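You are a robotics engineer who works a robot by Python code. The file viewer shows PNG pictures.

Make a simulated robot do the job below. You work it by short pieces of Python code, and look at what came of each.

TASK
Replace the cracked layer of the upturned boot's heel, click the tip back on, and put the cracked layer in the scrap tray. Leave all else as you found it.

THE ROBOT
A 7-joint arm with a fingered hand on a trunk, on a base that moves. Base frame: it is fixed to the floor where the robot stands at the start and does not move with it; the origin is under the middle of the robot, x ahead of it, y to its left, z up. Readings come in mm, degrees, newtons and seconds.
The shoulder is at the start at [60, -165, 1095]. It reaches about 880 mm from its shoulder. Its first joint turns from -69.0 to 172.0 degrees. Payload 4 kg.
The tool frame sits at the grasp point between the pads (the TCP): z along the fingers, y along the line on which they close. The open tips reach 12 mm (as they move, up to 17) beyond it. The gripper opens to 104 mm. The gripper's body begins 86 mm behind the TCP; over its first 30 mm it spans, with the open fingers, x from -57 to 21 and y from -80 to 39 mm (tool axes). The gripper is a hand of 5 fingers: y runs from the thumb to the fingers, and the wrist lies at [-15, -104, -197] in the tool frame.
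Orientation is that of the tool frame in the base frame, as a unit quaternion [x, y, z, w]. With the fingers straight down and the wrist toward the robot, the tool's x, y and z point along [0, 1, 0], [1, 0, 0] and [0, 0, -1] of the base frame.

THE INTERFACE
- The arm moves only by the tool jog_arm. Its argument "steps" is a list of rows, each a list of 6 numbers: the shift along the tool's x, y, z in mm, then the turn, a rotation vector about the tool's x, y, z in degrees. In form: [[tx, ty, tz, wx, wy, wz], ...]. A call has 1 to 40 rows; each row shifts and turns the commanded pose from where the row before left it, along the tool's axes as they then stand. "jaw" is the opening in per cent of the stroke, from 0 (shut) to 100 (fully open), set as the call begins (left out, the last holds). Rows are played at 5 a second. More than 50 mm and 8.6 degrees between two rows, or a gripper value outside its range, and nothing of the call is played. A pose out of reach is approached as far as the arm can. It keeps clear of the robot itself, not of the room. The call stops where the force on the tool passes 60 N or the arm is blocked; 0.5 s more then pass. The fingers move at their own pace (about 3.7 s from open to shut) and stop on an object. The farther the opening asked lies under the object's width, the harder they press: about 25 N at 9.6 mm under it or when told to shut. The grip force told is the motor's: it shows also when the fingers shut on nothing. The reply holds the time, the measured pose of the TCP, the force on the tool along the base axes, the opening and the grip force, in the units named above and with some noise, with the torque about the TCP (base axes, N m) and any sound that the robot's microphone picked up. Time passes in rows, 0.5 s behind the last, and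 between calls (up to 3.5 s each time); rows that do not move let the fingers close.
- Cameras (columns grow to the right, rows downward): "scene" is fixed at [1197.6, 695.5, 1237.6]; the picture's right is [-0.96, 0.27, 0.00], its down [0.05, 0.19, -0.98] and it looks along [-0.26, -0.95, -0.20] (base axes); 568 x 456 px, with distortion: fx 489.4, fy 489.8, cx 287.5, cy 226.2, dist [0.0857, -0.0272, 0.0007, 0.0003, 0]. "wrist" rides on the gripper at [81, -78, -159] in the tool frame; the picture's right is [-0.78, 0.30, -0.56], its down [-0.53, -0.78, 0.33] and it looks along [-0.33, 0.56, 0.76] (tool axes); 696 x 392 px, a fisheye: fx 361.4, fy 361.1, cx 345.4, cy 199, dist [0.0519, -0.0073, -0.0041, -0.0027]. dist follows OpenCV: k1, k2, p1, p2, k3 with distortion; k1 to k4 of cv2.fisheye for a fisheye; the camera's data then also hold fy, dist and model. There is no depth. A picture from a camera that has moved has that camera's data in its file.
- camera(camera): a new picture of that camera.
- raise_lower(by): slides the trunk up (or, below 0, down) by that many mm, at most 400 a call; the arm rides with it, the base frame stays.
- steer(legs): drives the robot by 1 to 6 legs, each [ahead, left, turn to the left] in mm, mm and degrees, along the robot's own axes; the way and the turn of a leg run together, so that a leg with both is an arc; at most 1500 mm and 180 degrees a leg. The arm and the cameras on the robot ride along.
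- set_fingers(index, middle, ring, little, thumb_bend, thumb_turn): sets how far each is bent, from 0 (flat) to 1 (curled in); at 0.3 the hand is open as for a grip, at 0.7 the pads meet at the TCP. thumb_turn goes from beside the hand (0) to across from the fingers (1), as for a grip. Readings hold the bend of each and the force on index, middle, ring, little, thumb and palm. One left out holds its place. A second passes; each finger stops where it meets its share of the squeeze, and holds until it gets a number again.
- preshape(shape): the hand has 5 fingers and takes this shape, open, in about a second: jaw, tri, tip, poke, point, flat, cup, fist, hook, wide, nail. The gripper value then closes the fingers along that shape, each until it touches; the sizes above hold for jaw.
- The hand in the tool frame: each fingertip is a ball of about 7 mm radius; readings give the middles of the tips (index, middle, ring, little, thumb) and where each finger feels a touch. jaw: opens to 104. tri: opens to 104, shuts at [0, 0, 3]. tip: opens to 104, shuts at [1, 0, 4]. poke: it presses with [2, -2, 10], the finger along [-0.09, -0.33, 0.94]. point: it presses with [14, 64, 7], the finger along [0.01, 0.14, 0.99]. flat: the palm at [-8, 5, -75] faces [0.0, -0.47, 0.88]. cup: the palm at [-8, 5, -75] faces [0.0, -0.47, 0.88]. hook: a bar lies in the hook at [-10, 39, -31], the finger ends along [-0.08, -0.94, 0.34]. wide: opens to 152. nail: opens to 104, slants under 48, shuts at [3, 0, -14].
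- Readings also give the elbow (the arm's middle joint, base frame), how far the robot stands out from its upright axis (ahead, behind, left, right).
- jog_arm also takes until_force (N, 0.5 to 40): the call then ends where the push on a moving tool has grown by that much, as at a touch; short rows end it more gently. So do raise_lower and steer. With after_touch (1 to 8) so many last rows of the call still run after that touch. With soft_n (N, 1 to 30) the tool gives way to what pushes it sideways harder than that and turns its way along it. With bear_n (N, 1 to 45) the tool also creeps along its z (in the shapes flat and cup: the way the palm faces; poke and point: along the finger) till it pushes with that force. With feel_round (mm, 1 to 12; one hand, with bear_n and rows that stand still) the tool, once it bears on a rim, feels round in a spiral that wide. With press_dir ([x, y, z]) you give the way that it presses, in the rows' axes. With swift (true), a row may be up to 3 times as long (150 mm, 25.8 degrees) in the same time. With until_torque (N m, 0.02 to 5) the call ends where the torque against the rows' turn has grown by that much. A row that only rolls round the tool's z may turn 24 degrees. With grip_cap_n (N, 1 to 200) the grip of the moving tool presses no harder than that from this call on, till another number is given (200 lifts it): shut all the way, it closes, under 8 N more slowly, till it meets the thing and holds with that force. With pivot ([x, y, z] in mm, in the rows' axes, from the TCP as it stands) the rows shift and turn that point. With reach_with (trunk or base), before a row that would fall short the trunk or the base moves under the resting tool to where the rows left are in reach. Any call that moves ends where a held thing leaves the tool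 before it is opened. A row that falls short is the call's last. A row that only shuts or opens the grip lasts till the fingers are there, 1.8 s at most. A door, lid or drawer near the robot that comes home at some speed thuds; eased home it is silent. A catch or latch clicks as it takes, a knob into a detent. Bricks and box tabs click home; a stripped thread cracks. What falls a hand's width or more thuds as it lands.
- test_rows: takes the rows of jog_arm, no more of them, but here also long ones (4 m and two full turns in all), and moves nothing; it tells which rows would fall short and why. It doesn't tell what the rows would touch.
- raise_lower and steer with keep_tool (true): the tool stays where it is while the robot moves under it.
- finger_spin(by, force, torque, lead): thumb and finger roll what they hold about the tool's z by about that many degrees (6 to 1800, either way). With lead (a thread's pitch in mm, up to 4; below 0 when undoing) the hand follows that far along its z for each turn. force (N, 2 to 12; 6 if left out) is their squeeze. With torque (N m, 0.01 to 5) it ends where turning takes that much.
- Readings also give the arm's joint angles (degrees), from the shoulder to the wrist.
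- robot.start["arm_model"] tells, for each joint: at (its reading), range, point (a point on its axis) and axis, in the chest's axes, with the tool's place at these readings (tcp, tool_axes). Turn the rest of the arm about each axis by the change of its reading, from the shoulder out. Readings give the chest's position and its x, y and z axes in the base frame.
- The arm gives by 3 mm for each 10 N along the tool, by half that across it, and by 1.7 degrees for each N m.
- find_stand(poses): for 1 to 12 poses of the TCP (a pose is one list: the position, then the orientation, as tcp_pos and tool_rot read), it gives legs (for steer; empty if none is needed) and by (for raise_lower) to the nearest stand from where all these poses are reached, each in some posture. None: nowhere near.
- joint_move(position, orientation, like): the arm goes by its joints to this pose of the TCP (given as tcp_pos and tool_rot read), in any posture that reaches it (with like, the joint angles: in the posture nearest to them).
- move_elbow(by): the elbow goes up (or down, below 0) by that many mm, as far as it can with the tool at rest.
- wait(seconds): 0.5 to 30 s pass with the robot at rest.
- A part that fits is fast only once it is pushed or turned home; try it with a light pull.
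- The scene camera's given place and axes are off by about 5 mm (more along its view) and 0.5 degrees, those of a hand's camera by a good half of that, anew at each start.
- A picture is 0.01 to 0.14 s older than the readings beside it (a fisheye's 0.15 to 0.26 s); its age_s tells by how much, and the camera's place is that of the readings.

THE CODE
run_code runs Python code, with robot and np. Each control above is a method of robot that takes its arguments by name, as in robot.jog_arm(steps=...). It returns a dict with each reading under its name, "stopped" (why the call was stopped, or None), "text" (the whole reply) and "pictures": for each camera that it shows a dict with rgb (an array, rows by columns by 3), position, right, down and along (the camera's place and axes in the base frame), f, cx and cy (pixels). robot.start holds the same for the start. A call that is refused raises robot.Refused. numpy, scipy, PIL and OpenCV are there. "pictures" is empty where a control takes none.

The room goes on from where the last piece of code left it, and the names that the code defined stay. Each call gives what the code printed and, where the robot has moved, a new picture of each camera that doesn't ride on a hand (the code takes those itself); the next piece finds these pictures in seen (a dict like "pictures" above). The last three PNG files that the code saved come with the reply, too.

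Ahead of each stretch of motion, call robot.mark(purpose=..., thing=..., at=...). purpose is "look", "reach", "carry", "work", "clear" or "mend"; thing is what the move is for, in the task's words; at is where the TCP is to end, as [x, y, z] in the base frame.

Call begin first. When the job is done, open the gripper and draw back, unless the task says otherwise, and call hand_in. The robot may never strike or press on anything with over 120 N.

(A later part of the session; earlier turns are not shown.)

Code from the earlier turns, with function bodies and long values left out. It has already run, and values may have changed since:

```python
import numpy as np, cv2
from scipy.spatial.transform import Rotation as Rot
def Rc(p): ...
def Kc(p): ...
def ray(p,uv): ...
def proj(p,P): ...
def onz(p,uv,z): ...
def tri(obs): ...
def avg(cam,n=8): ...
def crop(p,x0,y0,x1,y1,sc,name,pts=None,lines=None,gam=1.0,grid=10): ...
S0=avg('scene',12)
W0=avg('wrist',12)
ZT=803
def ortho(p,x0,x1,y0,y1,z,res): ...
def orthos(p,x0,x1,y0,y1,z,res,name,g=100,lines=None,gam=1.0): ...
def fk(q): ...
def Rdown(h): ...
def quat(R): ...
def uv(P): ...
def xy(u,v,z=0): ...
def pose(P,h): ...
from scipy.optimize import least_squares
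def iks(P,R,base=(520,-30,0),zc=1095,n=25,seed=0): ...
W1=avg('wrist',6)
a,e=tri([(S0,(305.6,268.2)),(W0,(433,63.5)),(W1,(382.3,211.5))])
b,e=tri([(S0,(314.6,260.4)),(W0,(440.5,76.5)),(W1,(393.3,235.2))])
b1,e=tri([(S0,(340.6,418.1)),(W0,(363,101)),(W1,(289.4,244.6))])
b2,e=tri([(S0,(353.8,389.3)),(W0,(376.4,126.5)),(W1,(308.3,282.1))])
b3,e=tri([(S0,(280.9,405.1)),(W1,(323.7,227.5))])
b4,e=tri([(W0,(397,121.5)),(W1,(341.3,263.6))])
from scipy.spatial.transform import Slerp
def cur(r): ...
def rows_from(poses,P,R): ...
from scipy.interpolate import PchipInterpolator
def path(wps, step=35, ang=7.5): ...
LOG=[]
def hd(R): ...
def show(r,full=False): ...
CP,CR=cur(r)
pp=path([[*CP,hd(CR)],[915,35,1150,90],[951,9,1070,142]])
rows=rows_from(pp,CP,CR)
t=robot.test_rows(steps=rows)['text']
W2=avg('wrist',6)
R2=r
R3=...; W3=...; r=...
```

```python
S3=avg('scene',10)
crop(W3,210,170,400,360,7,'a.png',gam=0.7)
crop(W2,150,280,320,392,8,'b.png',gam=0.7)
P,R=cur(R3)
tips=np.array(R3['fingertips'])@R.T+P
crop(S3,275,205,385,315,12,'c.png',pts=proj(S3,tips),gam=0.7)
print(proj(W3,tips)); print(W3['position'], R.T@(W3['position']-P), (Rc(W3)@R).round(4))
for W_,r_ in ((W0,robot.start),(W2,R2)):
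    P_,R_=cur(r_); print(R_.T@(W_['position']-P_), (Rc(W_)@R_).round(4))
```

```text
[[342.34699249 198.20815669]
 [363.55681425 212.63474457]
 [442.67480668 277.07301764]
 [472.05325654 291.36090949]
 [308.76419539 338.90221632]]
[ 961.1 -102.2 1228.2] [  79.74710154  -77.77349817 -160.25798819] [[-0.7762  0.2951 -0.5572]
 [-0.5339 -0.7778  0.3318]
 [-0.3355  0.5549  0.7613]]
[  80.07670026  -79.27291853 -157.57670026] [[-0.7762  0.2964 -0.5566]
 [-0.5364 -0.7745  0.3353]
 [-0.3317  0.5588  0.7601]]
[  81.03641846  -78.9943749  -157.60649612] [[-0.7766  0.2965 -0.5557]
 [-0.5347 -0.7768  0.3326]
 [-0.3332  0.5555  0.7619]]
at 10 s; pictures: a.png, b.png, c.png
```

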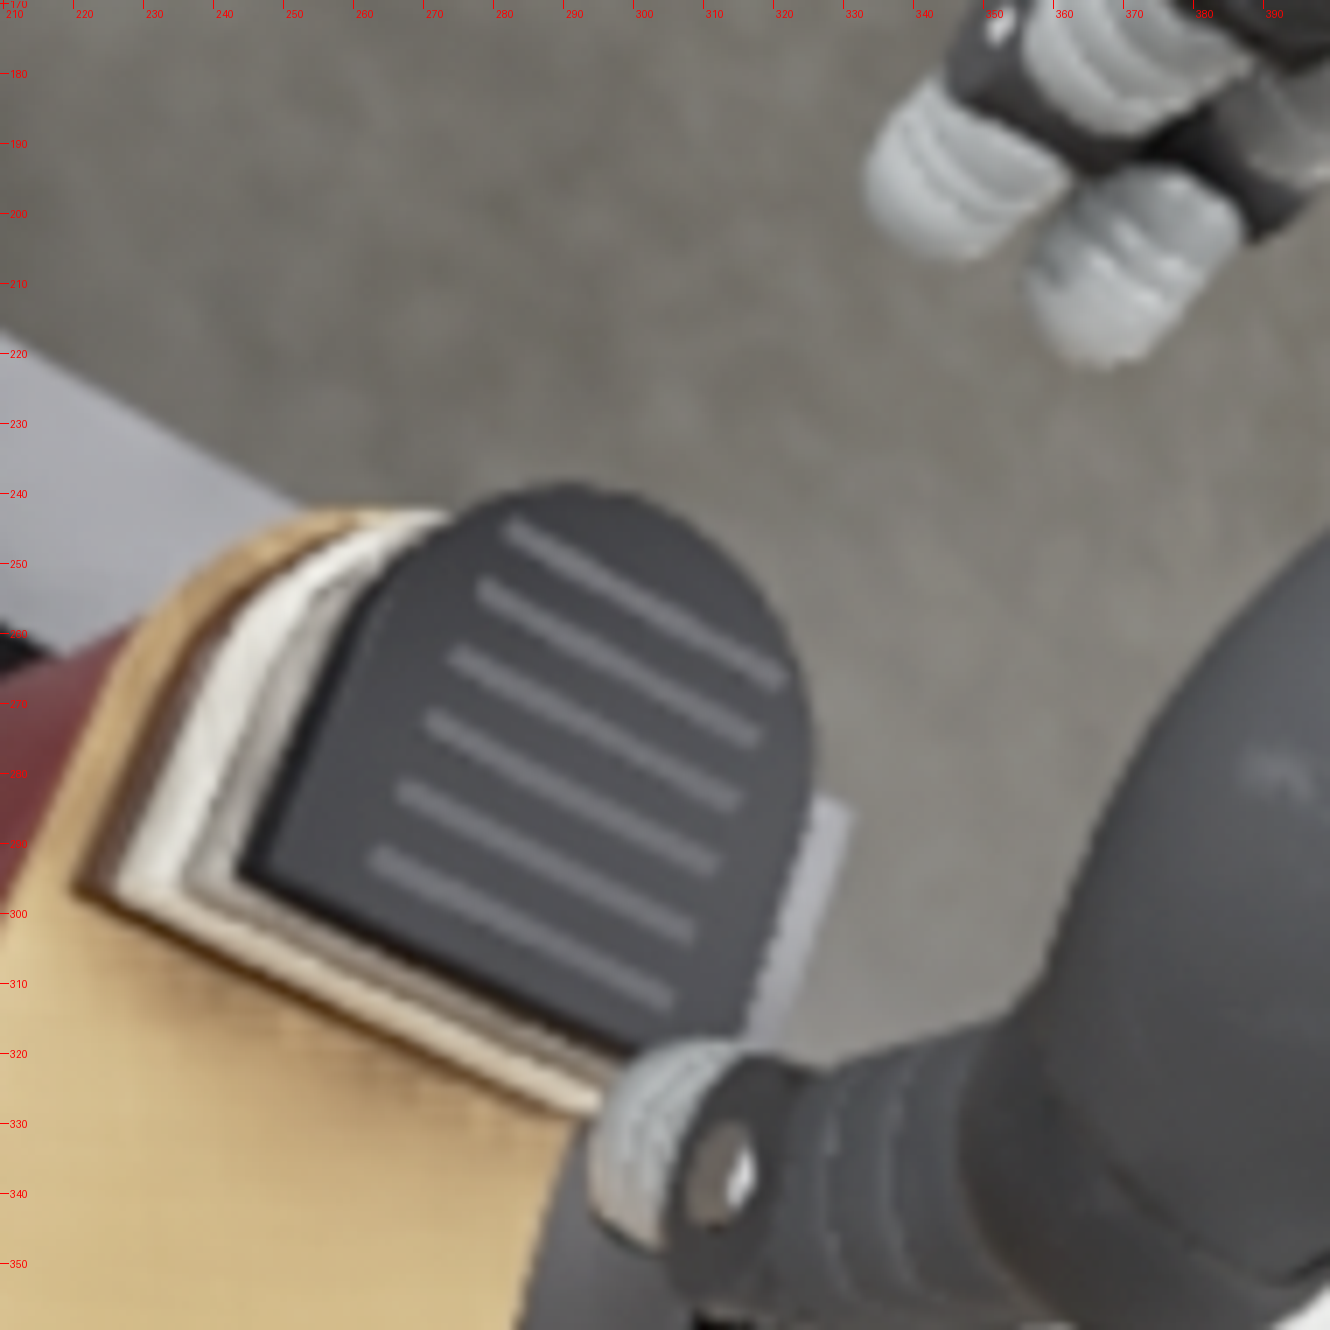

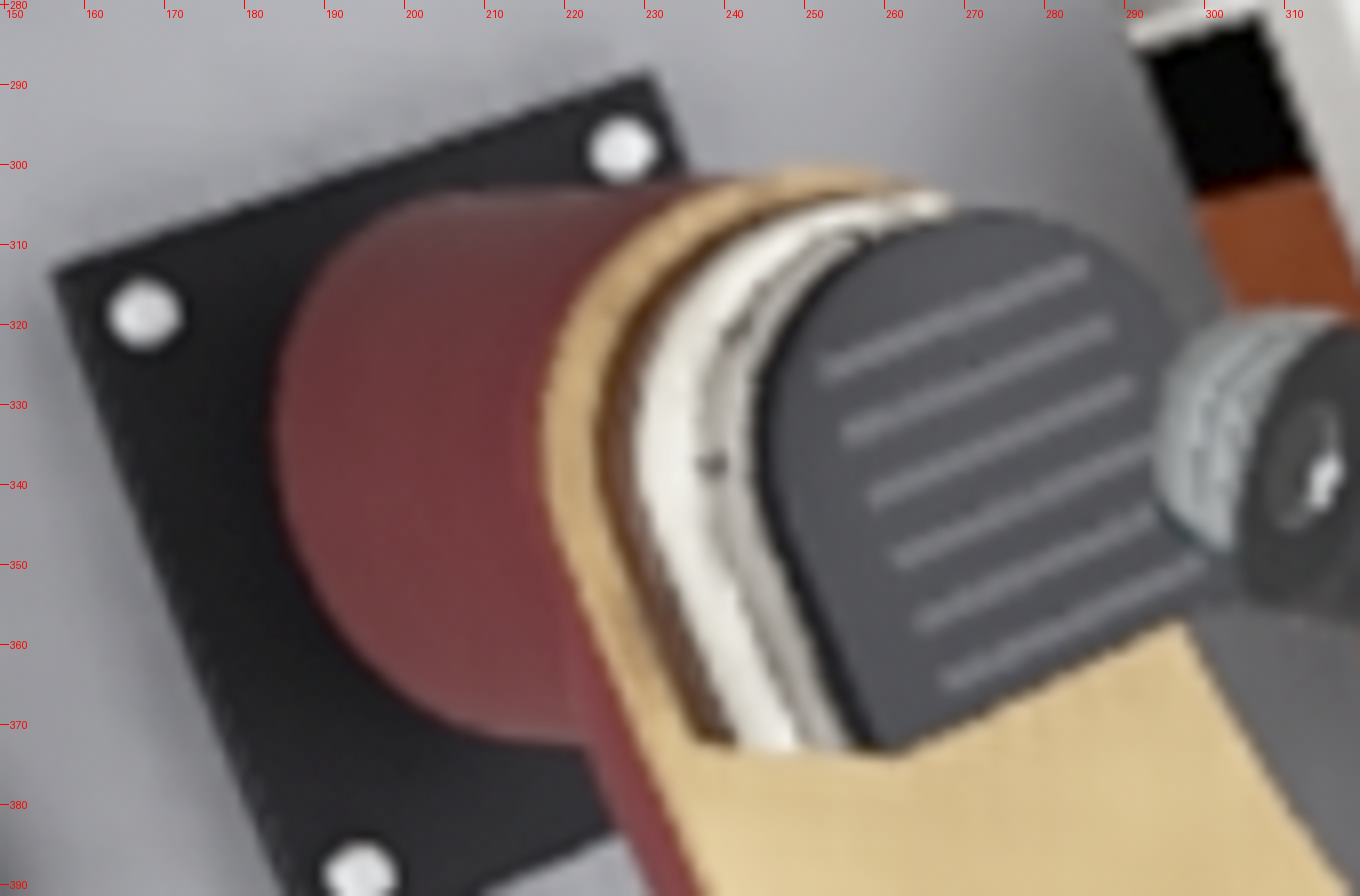

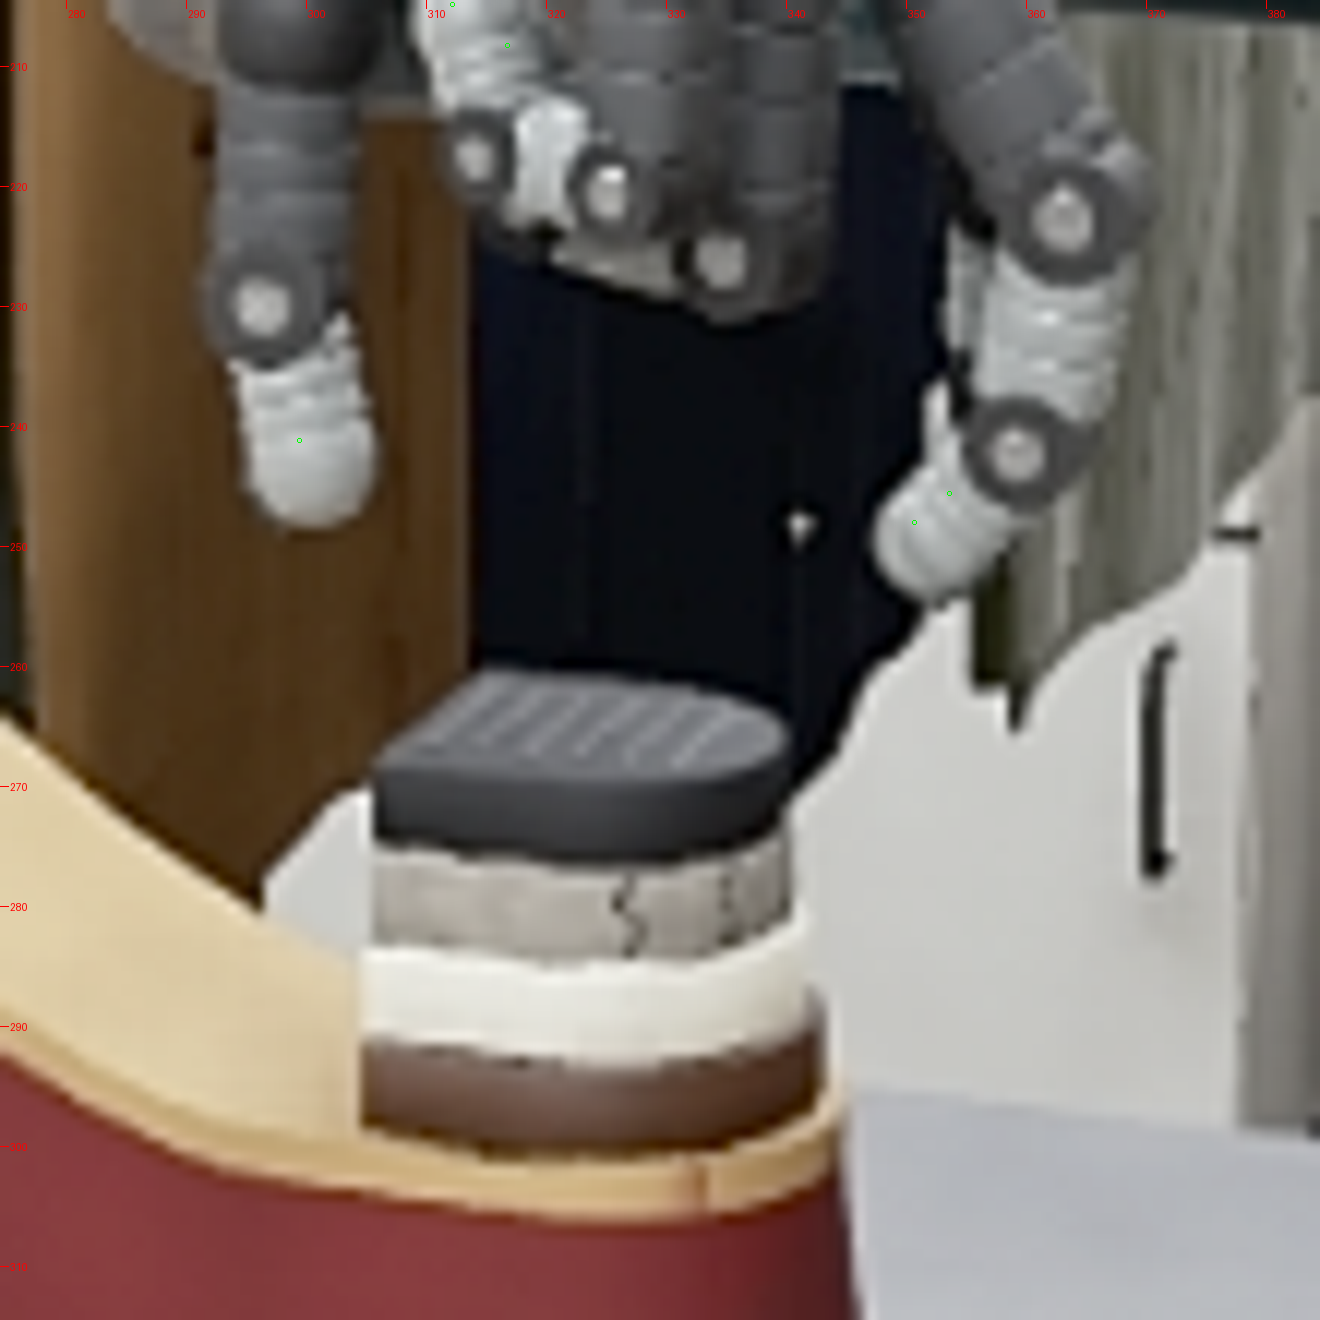

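```python
MR=Rot.from_matrix(np.array([[-0.7763,0.296,-0.5565],[-0.535,-0.7764,0.3332],[-0.3335,0.5564,0.7611]])).as_matrix(); MP=np.array([80.8,-78.3,-158.8])
def toolpose(W):
    R=Rot.from_matrix(Rc(W).T@MR).as_matrix(); return W['position']-R@MP,R
def mk(p,pos,Rm):
    q=dict(p); q['position']=np.array(pos); q['right'],q['down'],q['along']=Rm; return q
def rv(v): return Rot.from_rotvec(v,degrees=True).as_matrix()
views=dict(W0=(W0,robot.start),W1=(W1,None),W2=(W2,R2),W3=(W3,R3))
obs={'b1':dict(S=(340.6,418.1),W0=(363,101),W1=(289.4,244.6),W2=(227.3,298.1)),
'b2':dict(S=(353.8,389.3),W0=(376.4,126.5),W1=(308.3,282.1),W2=(167.5,318.8),W3=(190,257.3)),
'b3':dict(S=(280.9,405.1),W1=(323.7,227.5)),
'b4':dict(W1=(341.3,263.6),W2=(194.5,389),W3=(152.8,333.2)),
'r1m':dict(W3=(281.6,244.2),W2=(251.8,326.2)),'r1p':dict(W3=(321.7,267.0),W2=(285.4,312.2),S=(330.7,268.3)),
'r6m':dict(W3=(262.4,291.6),W2=(267.2,364.9)),'r6p':dict(W3=(305.7,312.7),W2=(299.8,349.6)),
'cm':dict(W3=(248.3,293.3),W2=(260.8,374.3),S=(314.6,260.4),W1=(393.3,235.2)),
'cp':dict(S=(305.5,268.2),W1=(382.3,211.5),W0=(433,63.5)),
'tc':dict(W3=(331.6,285.2),W2=(273.7,240),W1=(239.5,210.5),W0=(329,74.5)),
}
ft=np.array(R3['fingertips'])
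hobs=[('W3','S',ft[4],(300.3,243.0)),('W3','S',ft[1],(352.2,249.3)),('W3','W',ft[0],(344.7,195.2)),('W3','W',ft[1],(367.3,211)),('W3','W',ft[4],(307.8,335))]
def prior(W,r):
    P,R=toolpose(W)
    if r is not None:
        P2,R2_=cur(r); P=(P+P2)/2; R=Rot.from_matrix([R,R2_]).mean().as_matrix()
    return P,R
def ba(verbose=True):
    global CAL,PTS,TP,SC,WC
    vn=list(views); pn=list(obs); pr={k:prior(*views[k]) for k in vn}
    X0=[tri([((S0 if k=='S' else views[k][0]),u) for k,u in obs[n].items()])[0] for n in pn]
    def unpack(x):
        wc=mk(W0,MP+x[:3],MR@rv(x[3:6])); sc=mk(S0,S0['position']+x[6:9],Rc(S0)@rv(x[9:12]))
        tp={k:(pr[k][0]+x[12+6*i:15+6*i],rv(x[15+6*i:18+6*i])@pr[k][1]) for i,k in enumerate(vn)}
        return wc,sc,tp,dict(zip(pn,x[12+6*len(vn):].reshape(-1,3)))
    def f(x,pr_=False):
        wc,sc,tp,pts=unpack(x)
        res=[x[:3]/2,x[3:6]/.25,x[6:9]/5,x[9:12]/.4]
        for i,k in enumerate(vn): res+=[x[12+6*i:15+6*i]/(np.array([4,4,1]) if k=='W0' else 1.0),x[15+6*i:18+6*i]/.15]
        for n in pn:
            for k,u in obs[n].items():
                e=(proj(sc,pts[n]) if k=='S' else proj(wc,tp[k][1].T@(pts[n]-tp[k][0])))-u; res.append(e/.5)
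                if pr_ and np.abs(e).max()>.7: print(n,k,e.round(1))
        for k,c,t,u in hobs:
            e=(proj(sc,tp[k][0]+tp[k][1]@t) if c=='S' else proj(wc,t))-u; res.append(e/(.5 if c=='S' else 1.0))
            if pr_: print('hand',k,c,e.round(1))
        return np.concatenate(res)
    s=least_squares(f,np.r_[np.zeros(12+6*len(vn)),np.ravel(X0)],loss='soft_l1',f_scale=2)
    WC,SC,TP,PTS=unpack(s.x); CAL=s.x[:12]
    if verbose:
        f(s.x,True); print('cost',s.cost,'cal',CAL.round(2))
        for k in vn: print(k,TP[k][0].round(1),round(hd(TP[k][1]),2),(TP[k][0]-pr[k][0]).round(1))
        for n in pn: print(n,PTS[n].round(1))
ba()
def wcam(W,P,R): return mk(W,P+R@WC['position'],Rc(WC)@R.T)
def scam(S): return mk(S,SC['position'],Rc(SC))
ang=lambda d: np.degrees(np.arctan2(d[1],d[0]))
print(ang(PTS['r1p']-PTS['r1m']),ang(PTS['r6p']-PTS['r6m']),ang(PTS['r1m']-PTS['r6m']),ang(PTS['r1p']-PTS['r6p']),ang(PTS['b1']-PTS['b2']),ang(PTS['b2']-PTS['b4']))
orthos(wcam(W3,*TP['W3']),910,1000,-40,50,PTS['cm'][2],0.1,'a.png',g=10,gam=.6)
```

```text
hand W3 S [ 0.1 -0.4]
hand W3 S [ 0.  -0.1]
hand W3 W [-1.   0.3]
hand W3 W [-2.6 -0.9]
hand W3 W [1.8 0.6]
cost 13.688478920668228 cal [-0.99 -1.12 -0.66 -0.15  0.29  0.1  -0.84 -4.43 -0.55  0.23  0.28  0.04]
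W0 [ 230.5  209.9 1300.6] -0.1 [-1.5 -1.3  0.1]
W1 [ 724.8  189.1 1301.6] -0.28 [-0.1 -0.3  0.2]
W2 [ 920.1   29.9 1139.1] 97.25 [ 0.6 -0.4 -0. ]
W3 [ 947.8   10.9 1069. ] 142.08 [-0.3  1.1 -0.2]
b1 [942.   61.  810.9]
b2 [891.   -8.5 811.4]
b3 [1019.8    4.4  811.6]
b4 [967.9 -65.5 811.5]
r1m [ 9.2770e+02 -1.0000e+00  1.0321e+03]
r1p [ 945.8   23.5 1032.3]
r6m [ 953.7  -19.7 1031.7]
r6p [ 971.4    4.2 1032.8]
cm [ 953.1  -28.3 1031.3]
cp [ 979.8    6.  1030.6]
tc [954.9 181.4 798.6]
53.56740590496487 53.46752975952209 144.20705776601474 143.00503146300707 53.73834788007965 143.49425402356115
at 10 s; pictures: a.png
```

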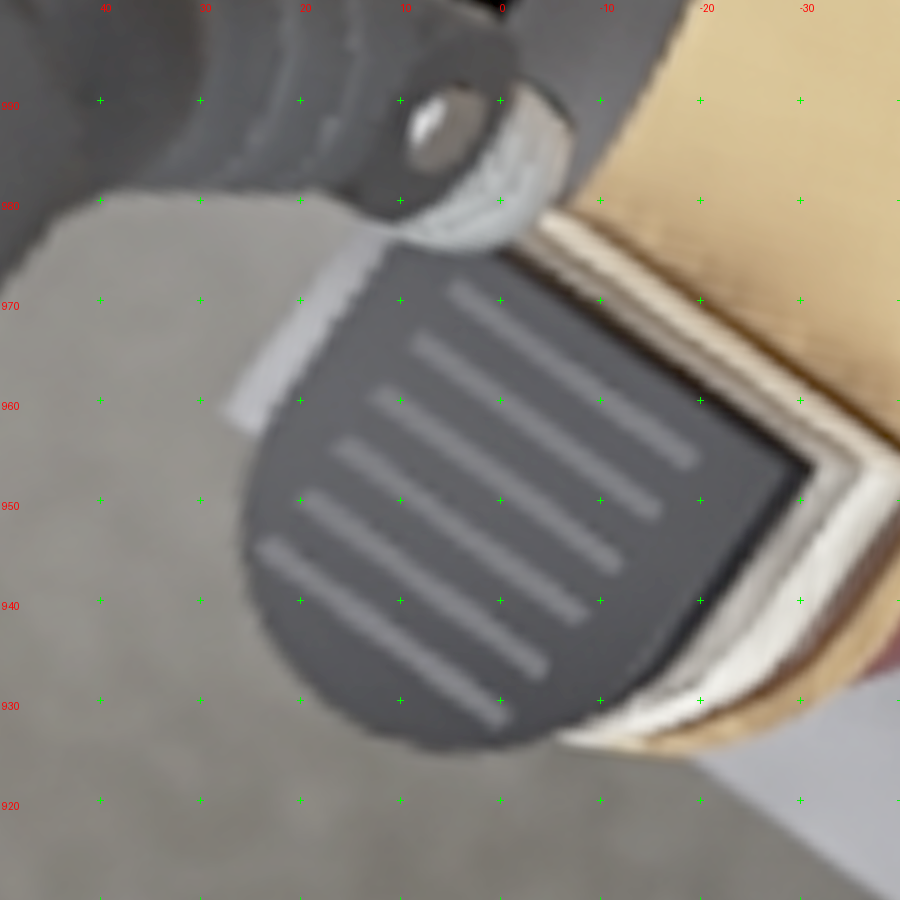

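```python
HH=143.5; RH=Rdown(HH)
def Dshape(w,L,n=24):
    # part frame: origin at circle centre, +y toward round back
    r_=w/2; a=np.linspace(0,np.pi,n)
    return np.array([[r_,-(L-r_)]]+[[r_*np.cos(t),r_*np.sin(t)] for t in a]+[[-r_,-(L-r_)],[r_,-(L-r_)]])
def Dworld(c,h,w,L,z):
    d=Dshape(w,L); R=Rdown(h); return np.c_[d@R[:2,:2].T+np.array(c[:2]),np.full(len(d),z)]
def lin(P0,R0_,P1,R1,n):
    sl=Slerp([0,1],Rot.from_matrix([R0_,R1])); return [(P0+(np.array(P1)-P0)*t,sl(t).as_matrix()) for t in np.linspace(0,1,n+1)[1:]]
CP,CR=TP['W3']
G=np.array([948.3,3.0,1030.5])
robot.mark(purpose='reach',thing='heel tip',at=G.tolist())
pp=[(np.array([948.2,4.5,1052]),RH),(G+[0,0,8],RH),(G,RH)]
r=robot.jog_arm(steps=rows_from(pp,CP,CR),jaw=58); show(r); print(r['fingertips']); CP,CR=pp[-1]
W4=avg('wrist',8); S4=avg('scene',8); R4=r
P,R=prior(W4,r); print(P,hd(R))
HC=np.array([946.6,3.8])
L=[Dworld(HC,HH,44,46.5,z) for z in (1031.3,1021)]
tips=np.array(r['fingertips'])@R.T+P
crop(W4,240,170,400,350,7,'a.png',gam=0.7,lines=[proj(wcam(W4,P,R),l) for l in L],pts=proj(wcam(W4,P,R),tips))
crop(S4,280,235,370,310,14,'b.png',gam=0.7,lines=[proj(SC,l) for l in L],pts=proj(SC,tips))
```

```text
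t 10.7 P [ 949.2    1.3 1030.9] h 143.5 z [ 0.    -0.004 -1.   ] F [0.3, -0.6, -0.1] T [0.01, -0.01, 0.0] w 61.4 g 0.0 ff [0.1, 0.0, 0.1, 0.1, 0.0, 0.0] q [91.5, 21.5, -68.5, 82.7, 126.0, -103.5, -70.7] stop None
   >> joints allow a turn about the tool's z of: [270.0, -90.0]
[[8.9, 36.7, 3.5], [-9.0, 38.0, 4.2], [-24.4, -5.9, -54.7], [-36.0, -8.5, -62.3], [0.2, -38.1, 3.2]]
[9.49459952e+02 6.63296909e-01 1.03115226e+03] 143.50221937263652
at 11 s; pictures: scene, a.png, b.png
```

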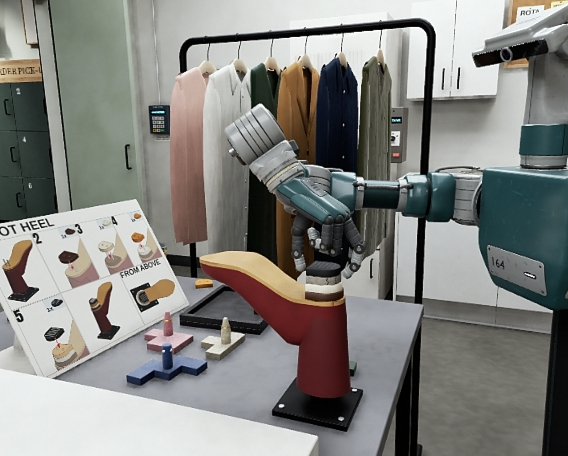

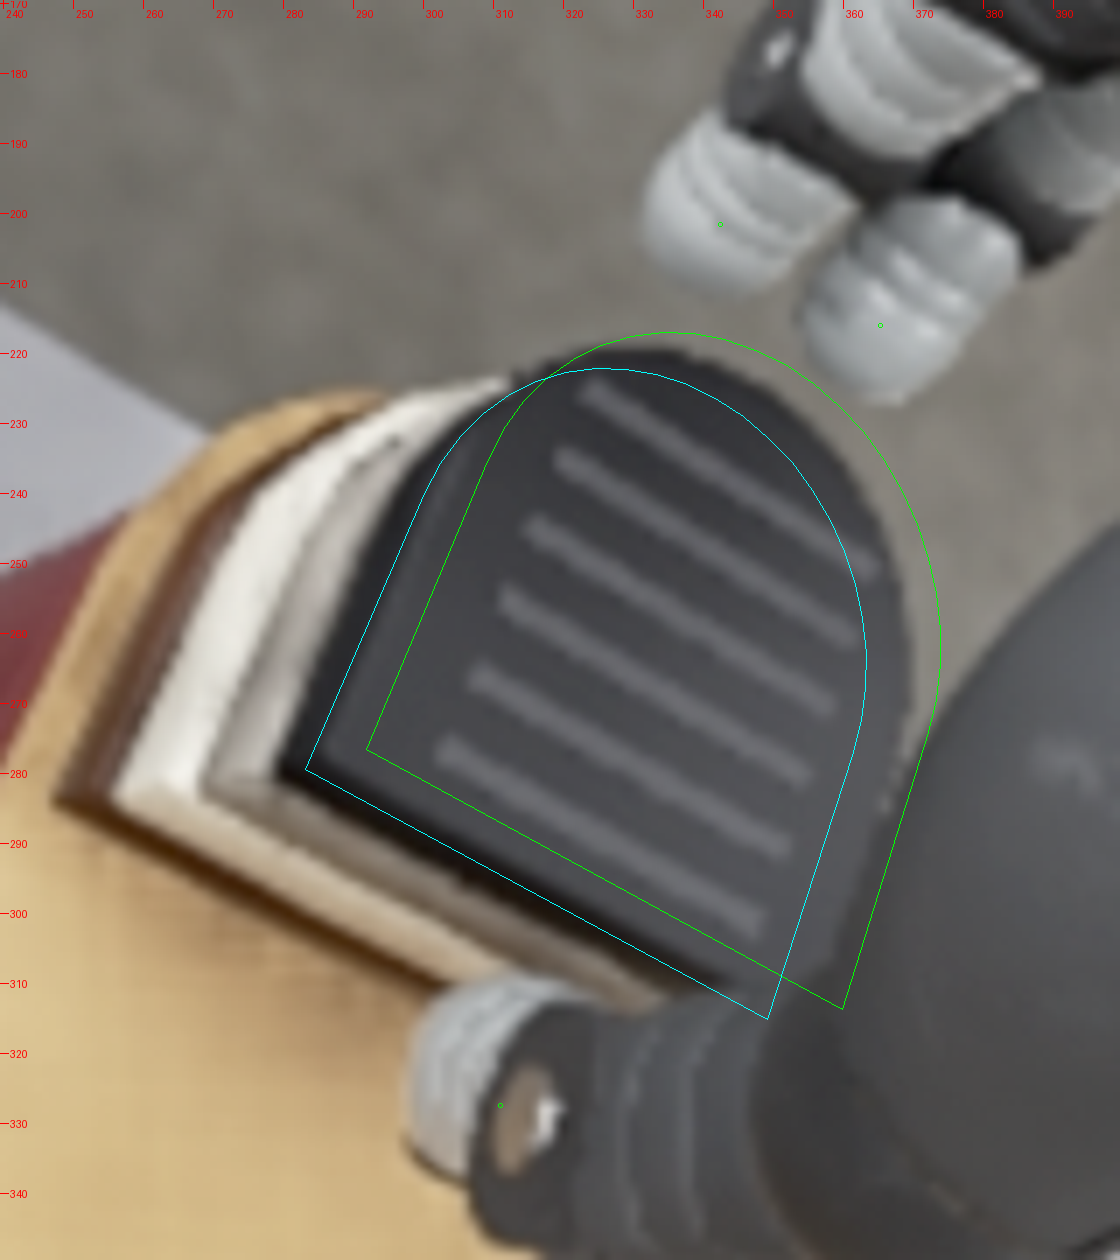

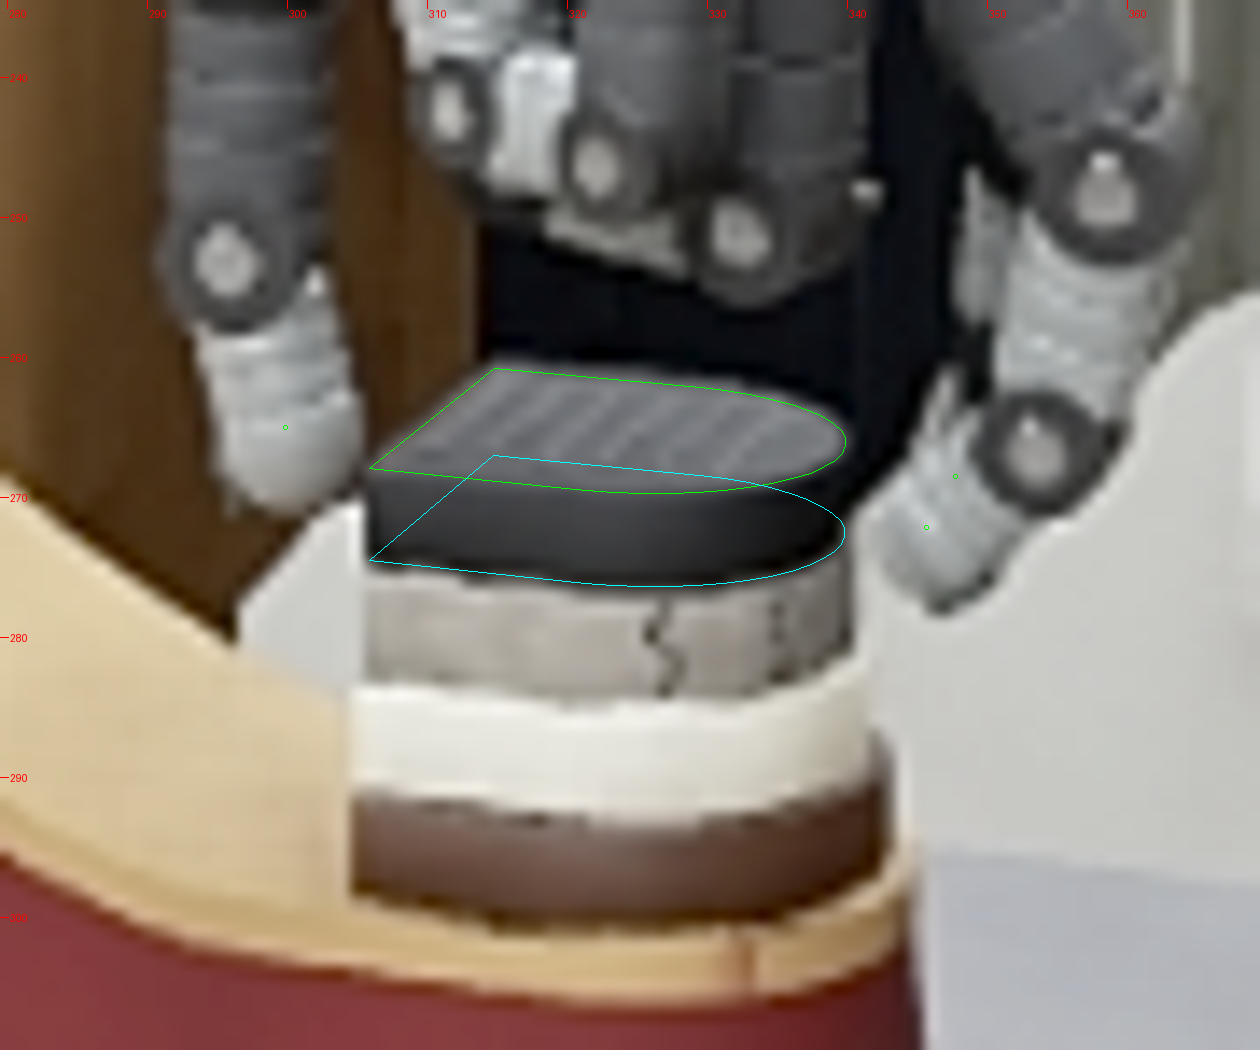

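```python
def blob(W,uv0,rad=8,dark=False):
    g=W['rgb'].astype(float).mean(2); u=np.array(uv0,float)
    if dark: g=255-g
    for i in range(5):
        yy,xx=np.mgrid[:g.shape[0],:g.shape[1]]; m=(xx-u[0])**2+(yy-u[1])**2<rad**2
        lo,hi=np.percentile(g[m],15),np.percentile(g[m],97); w=np.clip((g[m]-lo)/(hi-lo+1e-6)*2-0.5,0,1)
        u=np.array([(xx[m]*w).sum(),(yy[m]*w).sum()])/w.sum()
    return u
c=wcam(W4,*prior(W4,R4))
for n in ('b2','b4'): print(n,proj(c,PTS[n]),blob(W4,proj(c,PTS[n])), blob(W3,obs[n]['W3'],7))
views['W4']=(W4,R4)
for n,u in dict(r1m=(322.5,224.8),r1p=(364.8,251.6),r6m=(302.1,276.3),r6p=(348.2,301.3),cm=(285.7,276.5)).items(): obs[n]['W4']=u
for n in ('b2','b4'): obs[n]['W4']=tuple(blob(W4,proj(c,PTS[n]))); obs[n]['W3']=tuple(blob(W3,obs[n]['W3'],7))
ft=np.array(R4['fingertips'])
hobs+=[('W4','S',ft[4],(300.0,265.9)),('W4','S',ft[1],(346.8,273.4)),('W4','W',ft[0],(342.8,200.5)),('W4','W',ft[1],(365.3,216.3))]
ba()
crop(W4,0,0,696,392,2,'w.png',grid=50,pts=[obs[n]['W4'] for n in obs if 'W4' in obs[n]])
```

```text
b2 [208.69683488 246.24121378] [205.86210504 246.69543766] [189.89534033 257.43274922]
b4 [166.62477459 326.57549183] [164.04962698 327.16306188] [152.97548258 333.50857598]
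b4 W1 [-0.1 -0.8]
hand W3 S [ 0.  -0.1]
hand W3 S [0.  0.2]
hand W3 W [-1.1  0.3]
hand W3 W [-2.7 -0.9]
hand W3 W [2.  0.2]
hand W4 S [ 0.5 -0.3]
hand W4 S [-0.2 -0.6]
hand W4 W [-0.4  1.1]
hand W4 W [-0.1 -0.3]
cost 24.12100251163884 cal [-0.72 -1.43 -0.92 -0.11  0.32  0.06 -0.88 -6.94 -0.69  0.24  0.29  0.08]
W0 [ 230.6  209.7 1300.6] -0.1 [-1.5 -1.4  0. ]
W1 [ 724.7  188.9 1301.6] -0.3 [-0.1 -0.5  0.3]
W2 [ 920.2   29.2 1138.8] 97.25 [ 0.7 -1.1 -0.3]
W3 [ 947.9   10.1 1068.9] 142.04 [-0.3  0.3 -0.4]
W4 [ 949.4    3.1 1031.6] 143.55 [-0.1  2.4  0.4]
b1 [942.1  60.  811.7]
b2 [891.1  -9.4 812. ]
b3 [1019.7    3.5  812.5]
b4 [968.1 -66.2 812.3]
r1m [ 928.1   -1.6 1031.3]
r1p [ 946.1   22.5 1032. ]
r6m [ 953.9  -20.6 1031.8]
r6p [ 971.5    3.2 1032.5]
cm [ 952.9  -29.4 1031.7]
cp [ 979.8    5.2 1031.1]
tc [955.1 180.5 799.1]
at 11 s; pictures: w.png
```

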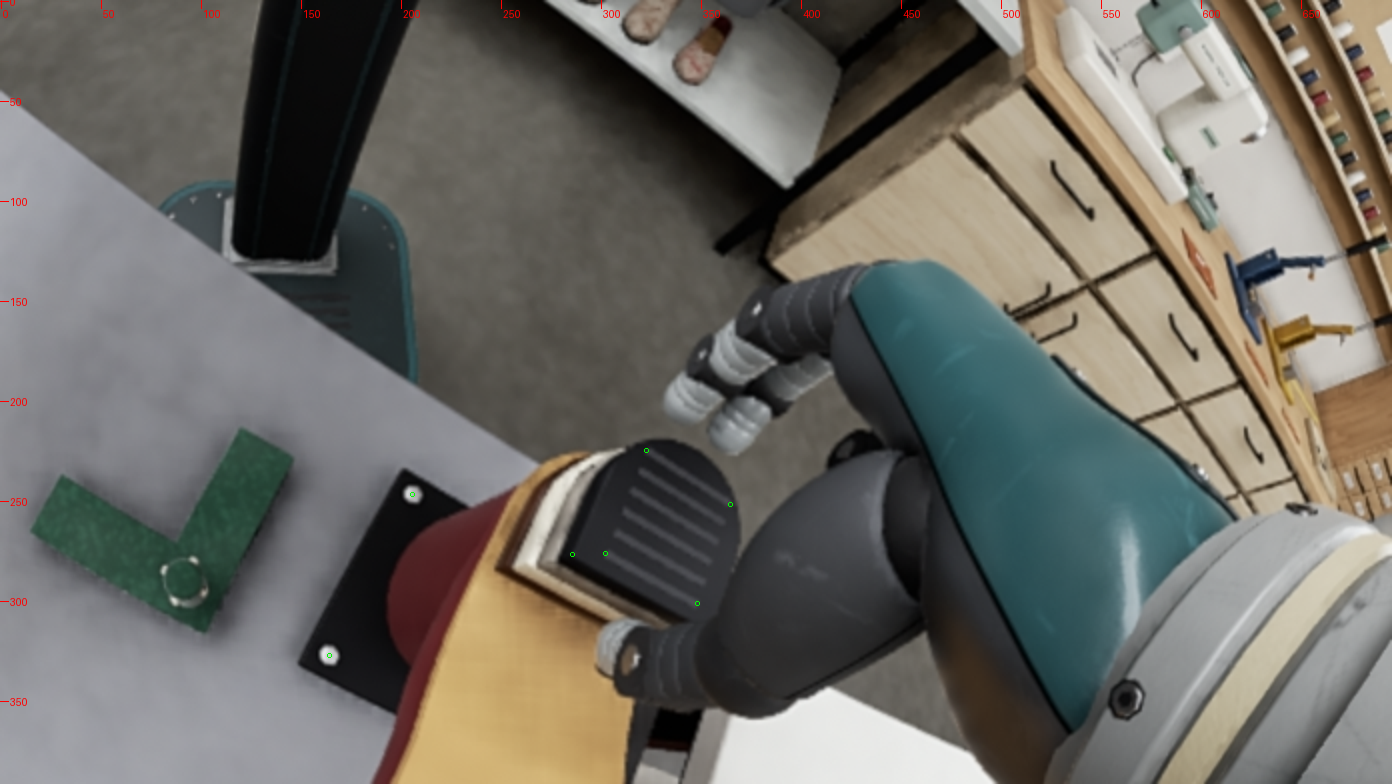

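```python
HC=np.array([946.8,3.0])
CP=np.array([949.4,3.1,1031.2]); CR=RH
G=np.array([948.5,2.2,1030.1])
Z=[0.]*6
robot.mark(purpose='reach',thing='heel tip',at=G.tolist())
r=robot.jog_arm(steps=rows_from([(G,RH)],CP,CR)+[Z]*4,jaw=0); show(r); print(r['fingertips']); CP=G.copy()
W5=avg('wrist',8); S5=avg('scene',8); R5=r
crop(W5,240,170,400,350,6,'a.png',gam=0.7)
crop(S5,280,235,370,310,12,'b.png',gam=0.7)
```

```text
t 12.4 P [9.4900e+02 8.0000e-01 1.0308e+03] h 143.5 z [ 0.    -0.004 -1.   ] F [-1.3, 1.9, 0.2] T [0.03, 0.02, -0.03] w 35.4 g 24.9 ff [12.7, 12.1, 0.0, 0.1, 22.9, 0.0] q [91.3, 21.7, -68.5, 83.0, 126.0, -103.3, -70.7] stop None
   >> mean force: [-0.92, 0.47, 0.04]
   >> touch: [[7.5, 22.2, 4.4], [-7.8, 23.2, 4.3], -, -, [-0.6, -22.4, 2.9]]
   >> joints allow a turn about the tool's z of: [270.0, -90.0]
[[10.1, 26.9, 3.5], [-9.4, 26.7, 3.7], [-25.1, -6.5, -59.7], [-35.8, -8.0, -66.3], [0.1, -28.0, 3.3]]
at 12 s; pictures: scene, a.png, b.png
```

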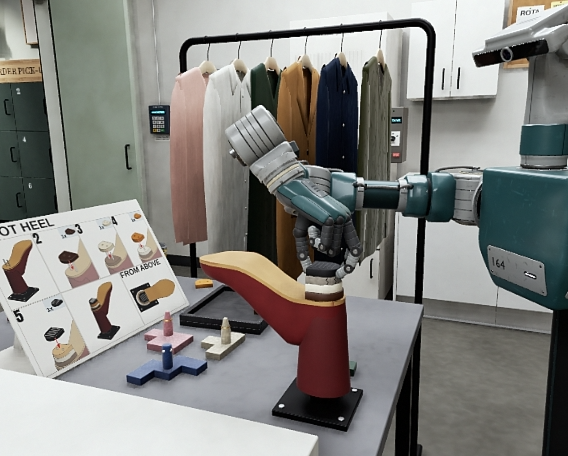

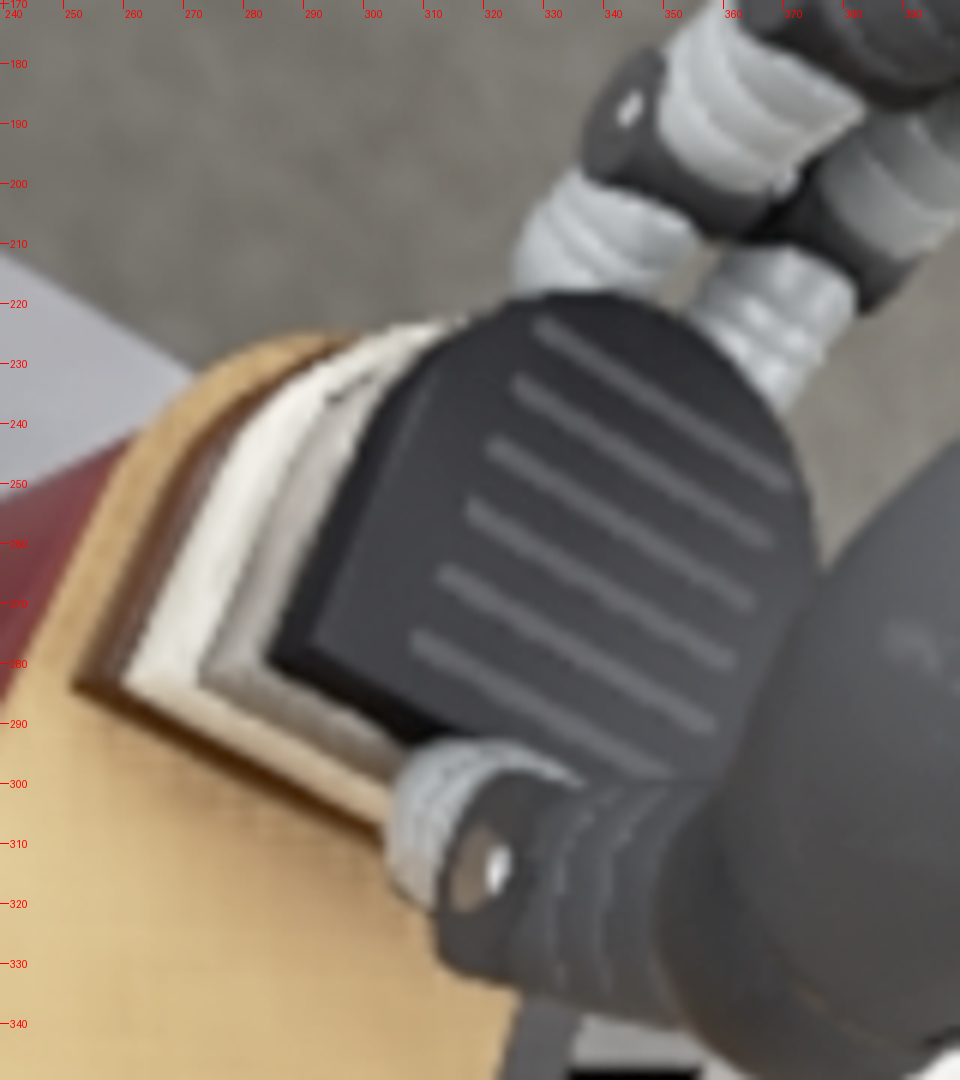

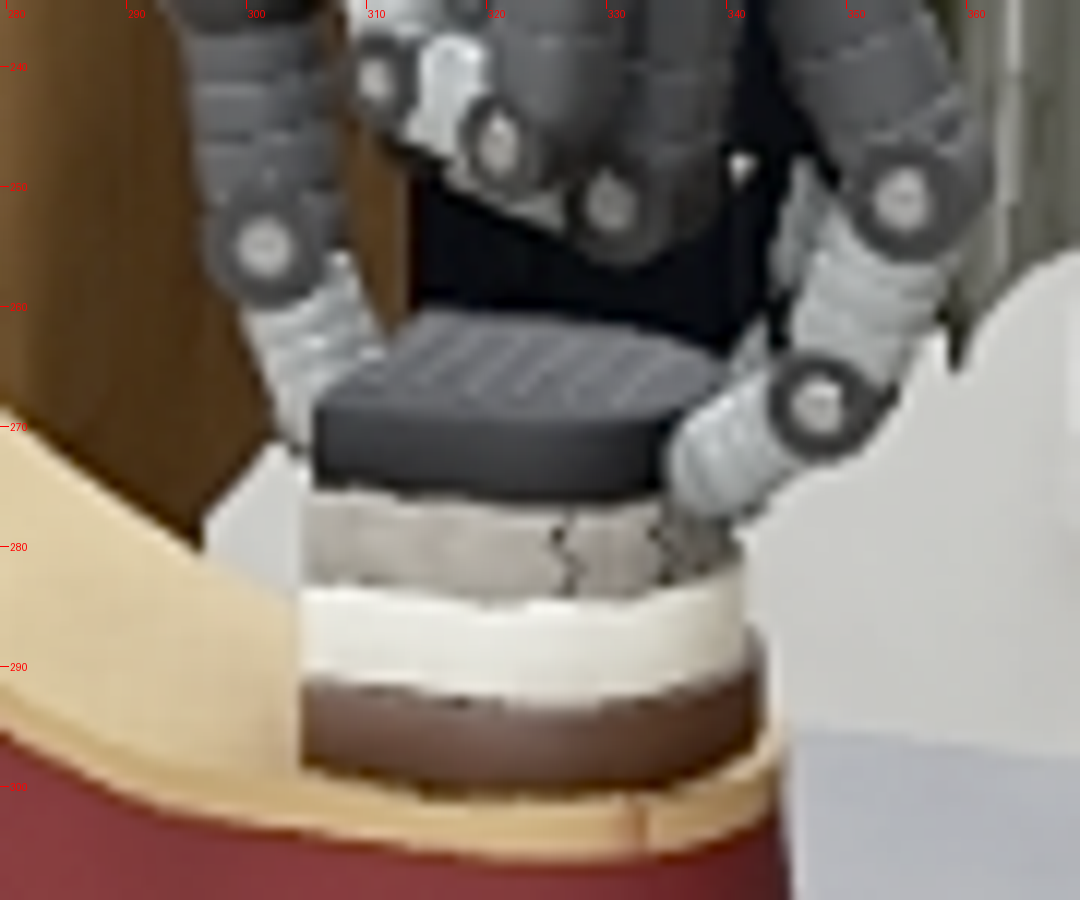

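```python
GT=G.copy()
robot.mark(purpose='work',thing='heel tip',at=(G+[0,0,30]).tolist())
r=robot.jog_arm(steps=[[0,0,-d,0,0,0] for d in (2,2,2,3,3,4,6,8)]); show(r); print(r['fingertips']); CP=G+[0,0,30]
W6=avg('wrist',8); S6=avg('scene',8); R6=r
crop(W6,220,170,400,350,7,'a.png',gam=0.7)
crop(S6,280,220,370,310,12,'b.png',gam=0.7)
```

```text
t 14.4 P [9.4880e+02 1.0000e-01 1.0606e+03] h 143.6 z [ 0.002 -0.004 -1.   ] F [-0.1, 0.7, 0.9] T [0.01, -0.02, -0.03] w 33.6 g 24.8 ff [12.5, 11.8, 0.1, 0.0, 24.6, 0.1] q [94.0, 20.3, -66.8, 80.4, 127.6, -105.9, -69.3] stop None
   >> touch: [[9.1, 22.2, 3.9], [-7.8, 21.6, 3.7], -, -, [0.4, -22.3, 3.2]]
   >> joints allow a turn about the tool's z of: [270.0, -80.0]
   >> heard: pop
[[10.1, 26.9, 3.5], [-8.7, 27.0, 3.9], [-24.6, -4.4, -66.0], [-36.9, -6.2, -71.4], [0.1, -28.0, 3.3]]
at 14 s; pictures: scene, a.png, b.png
```

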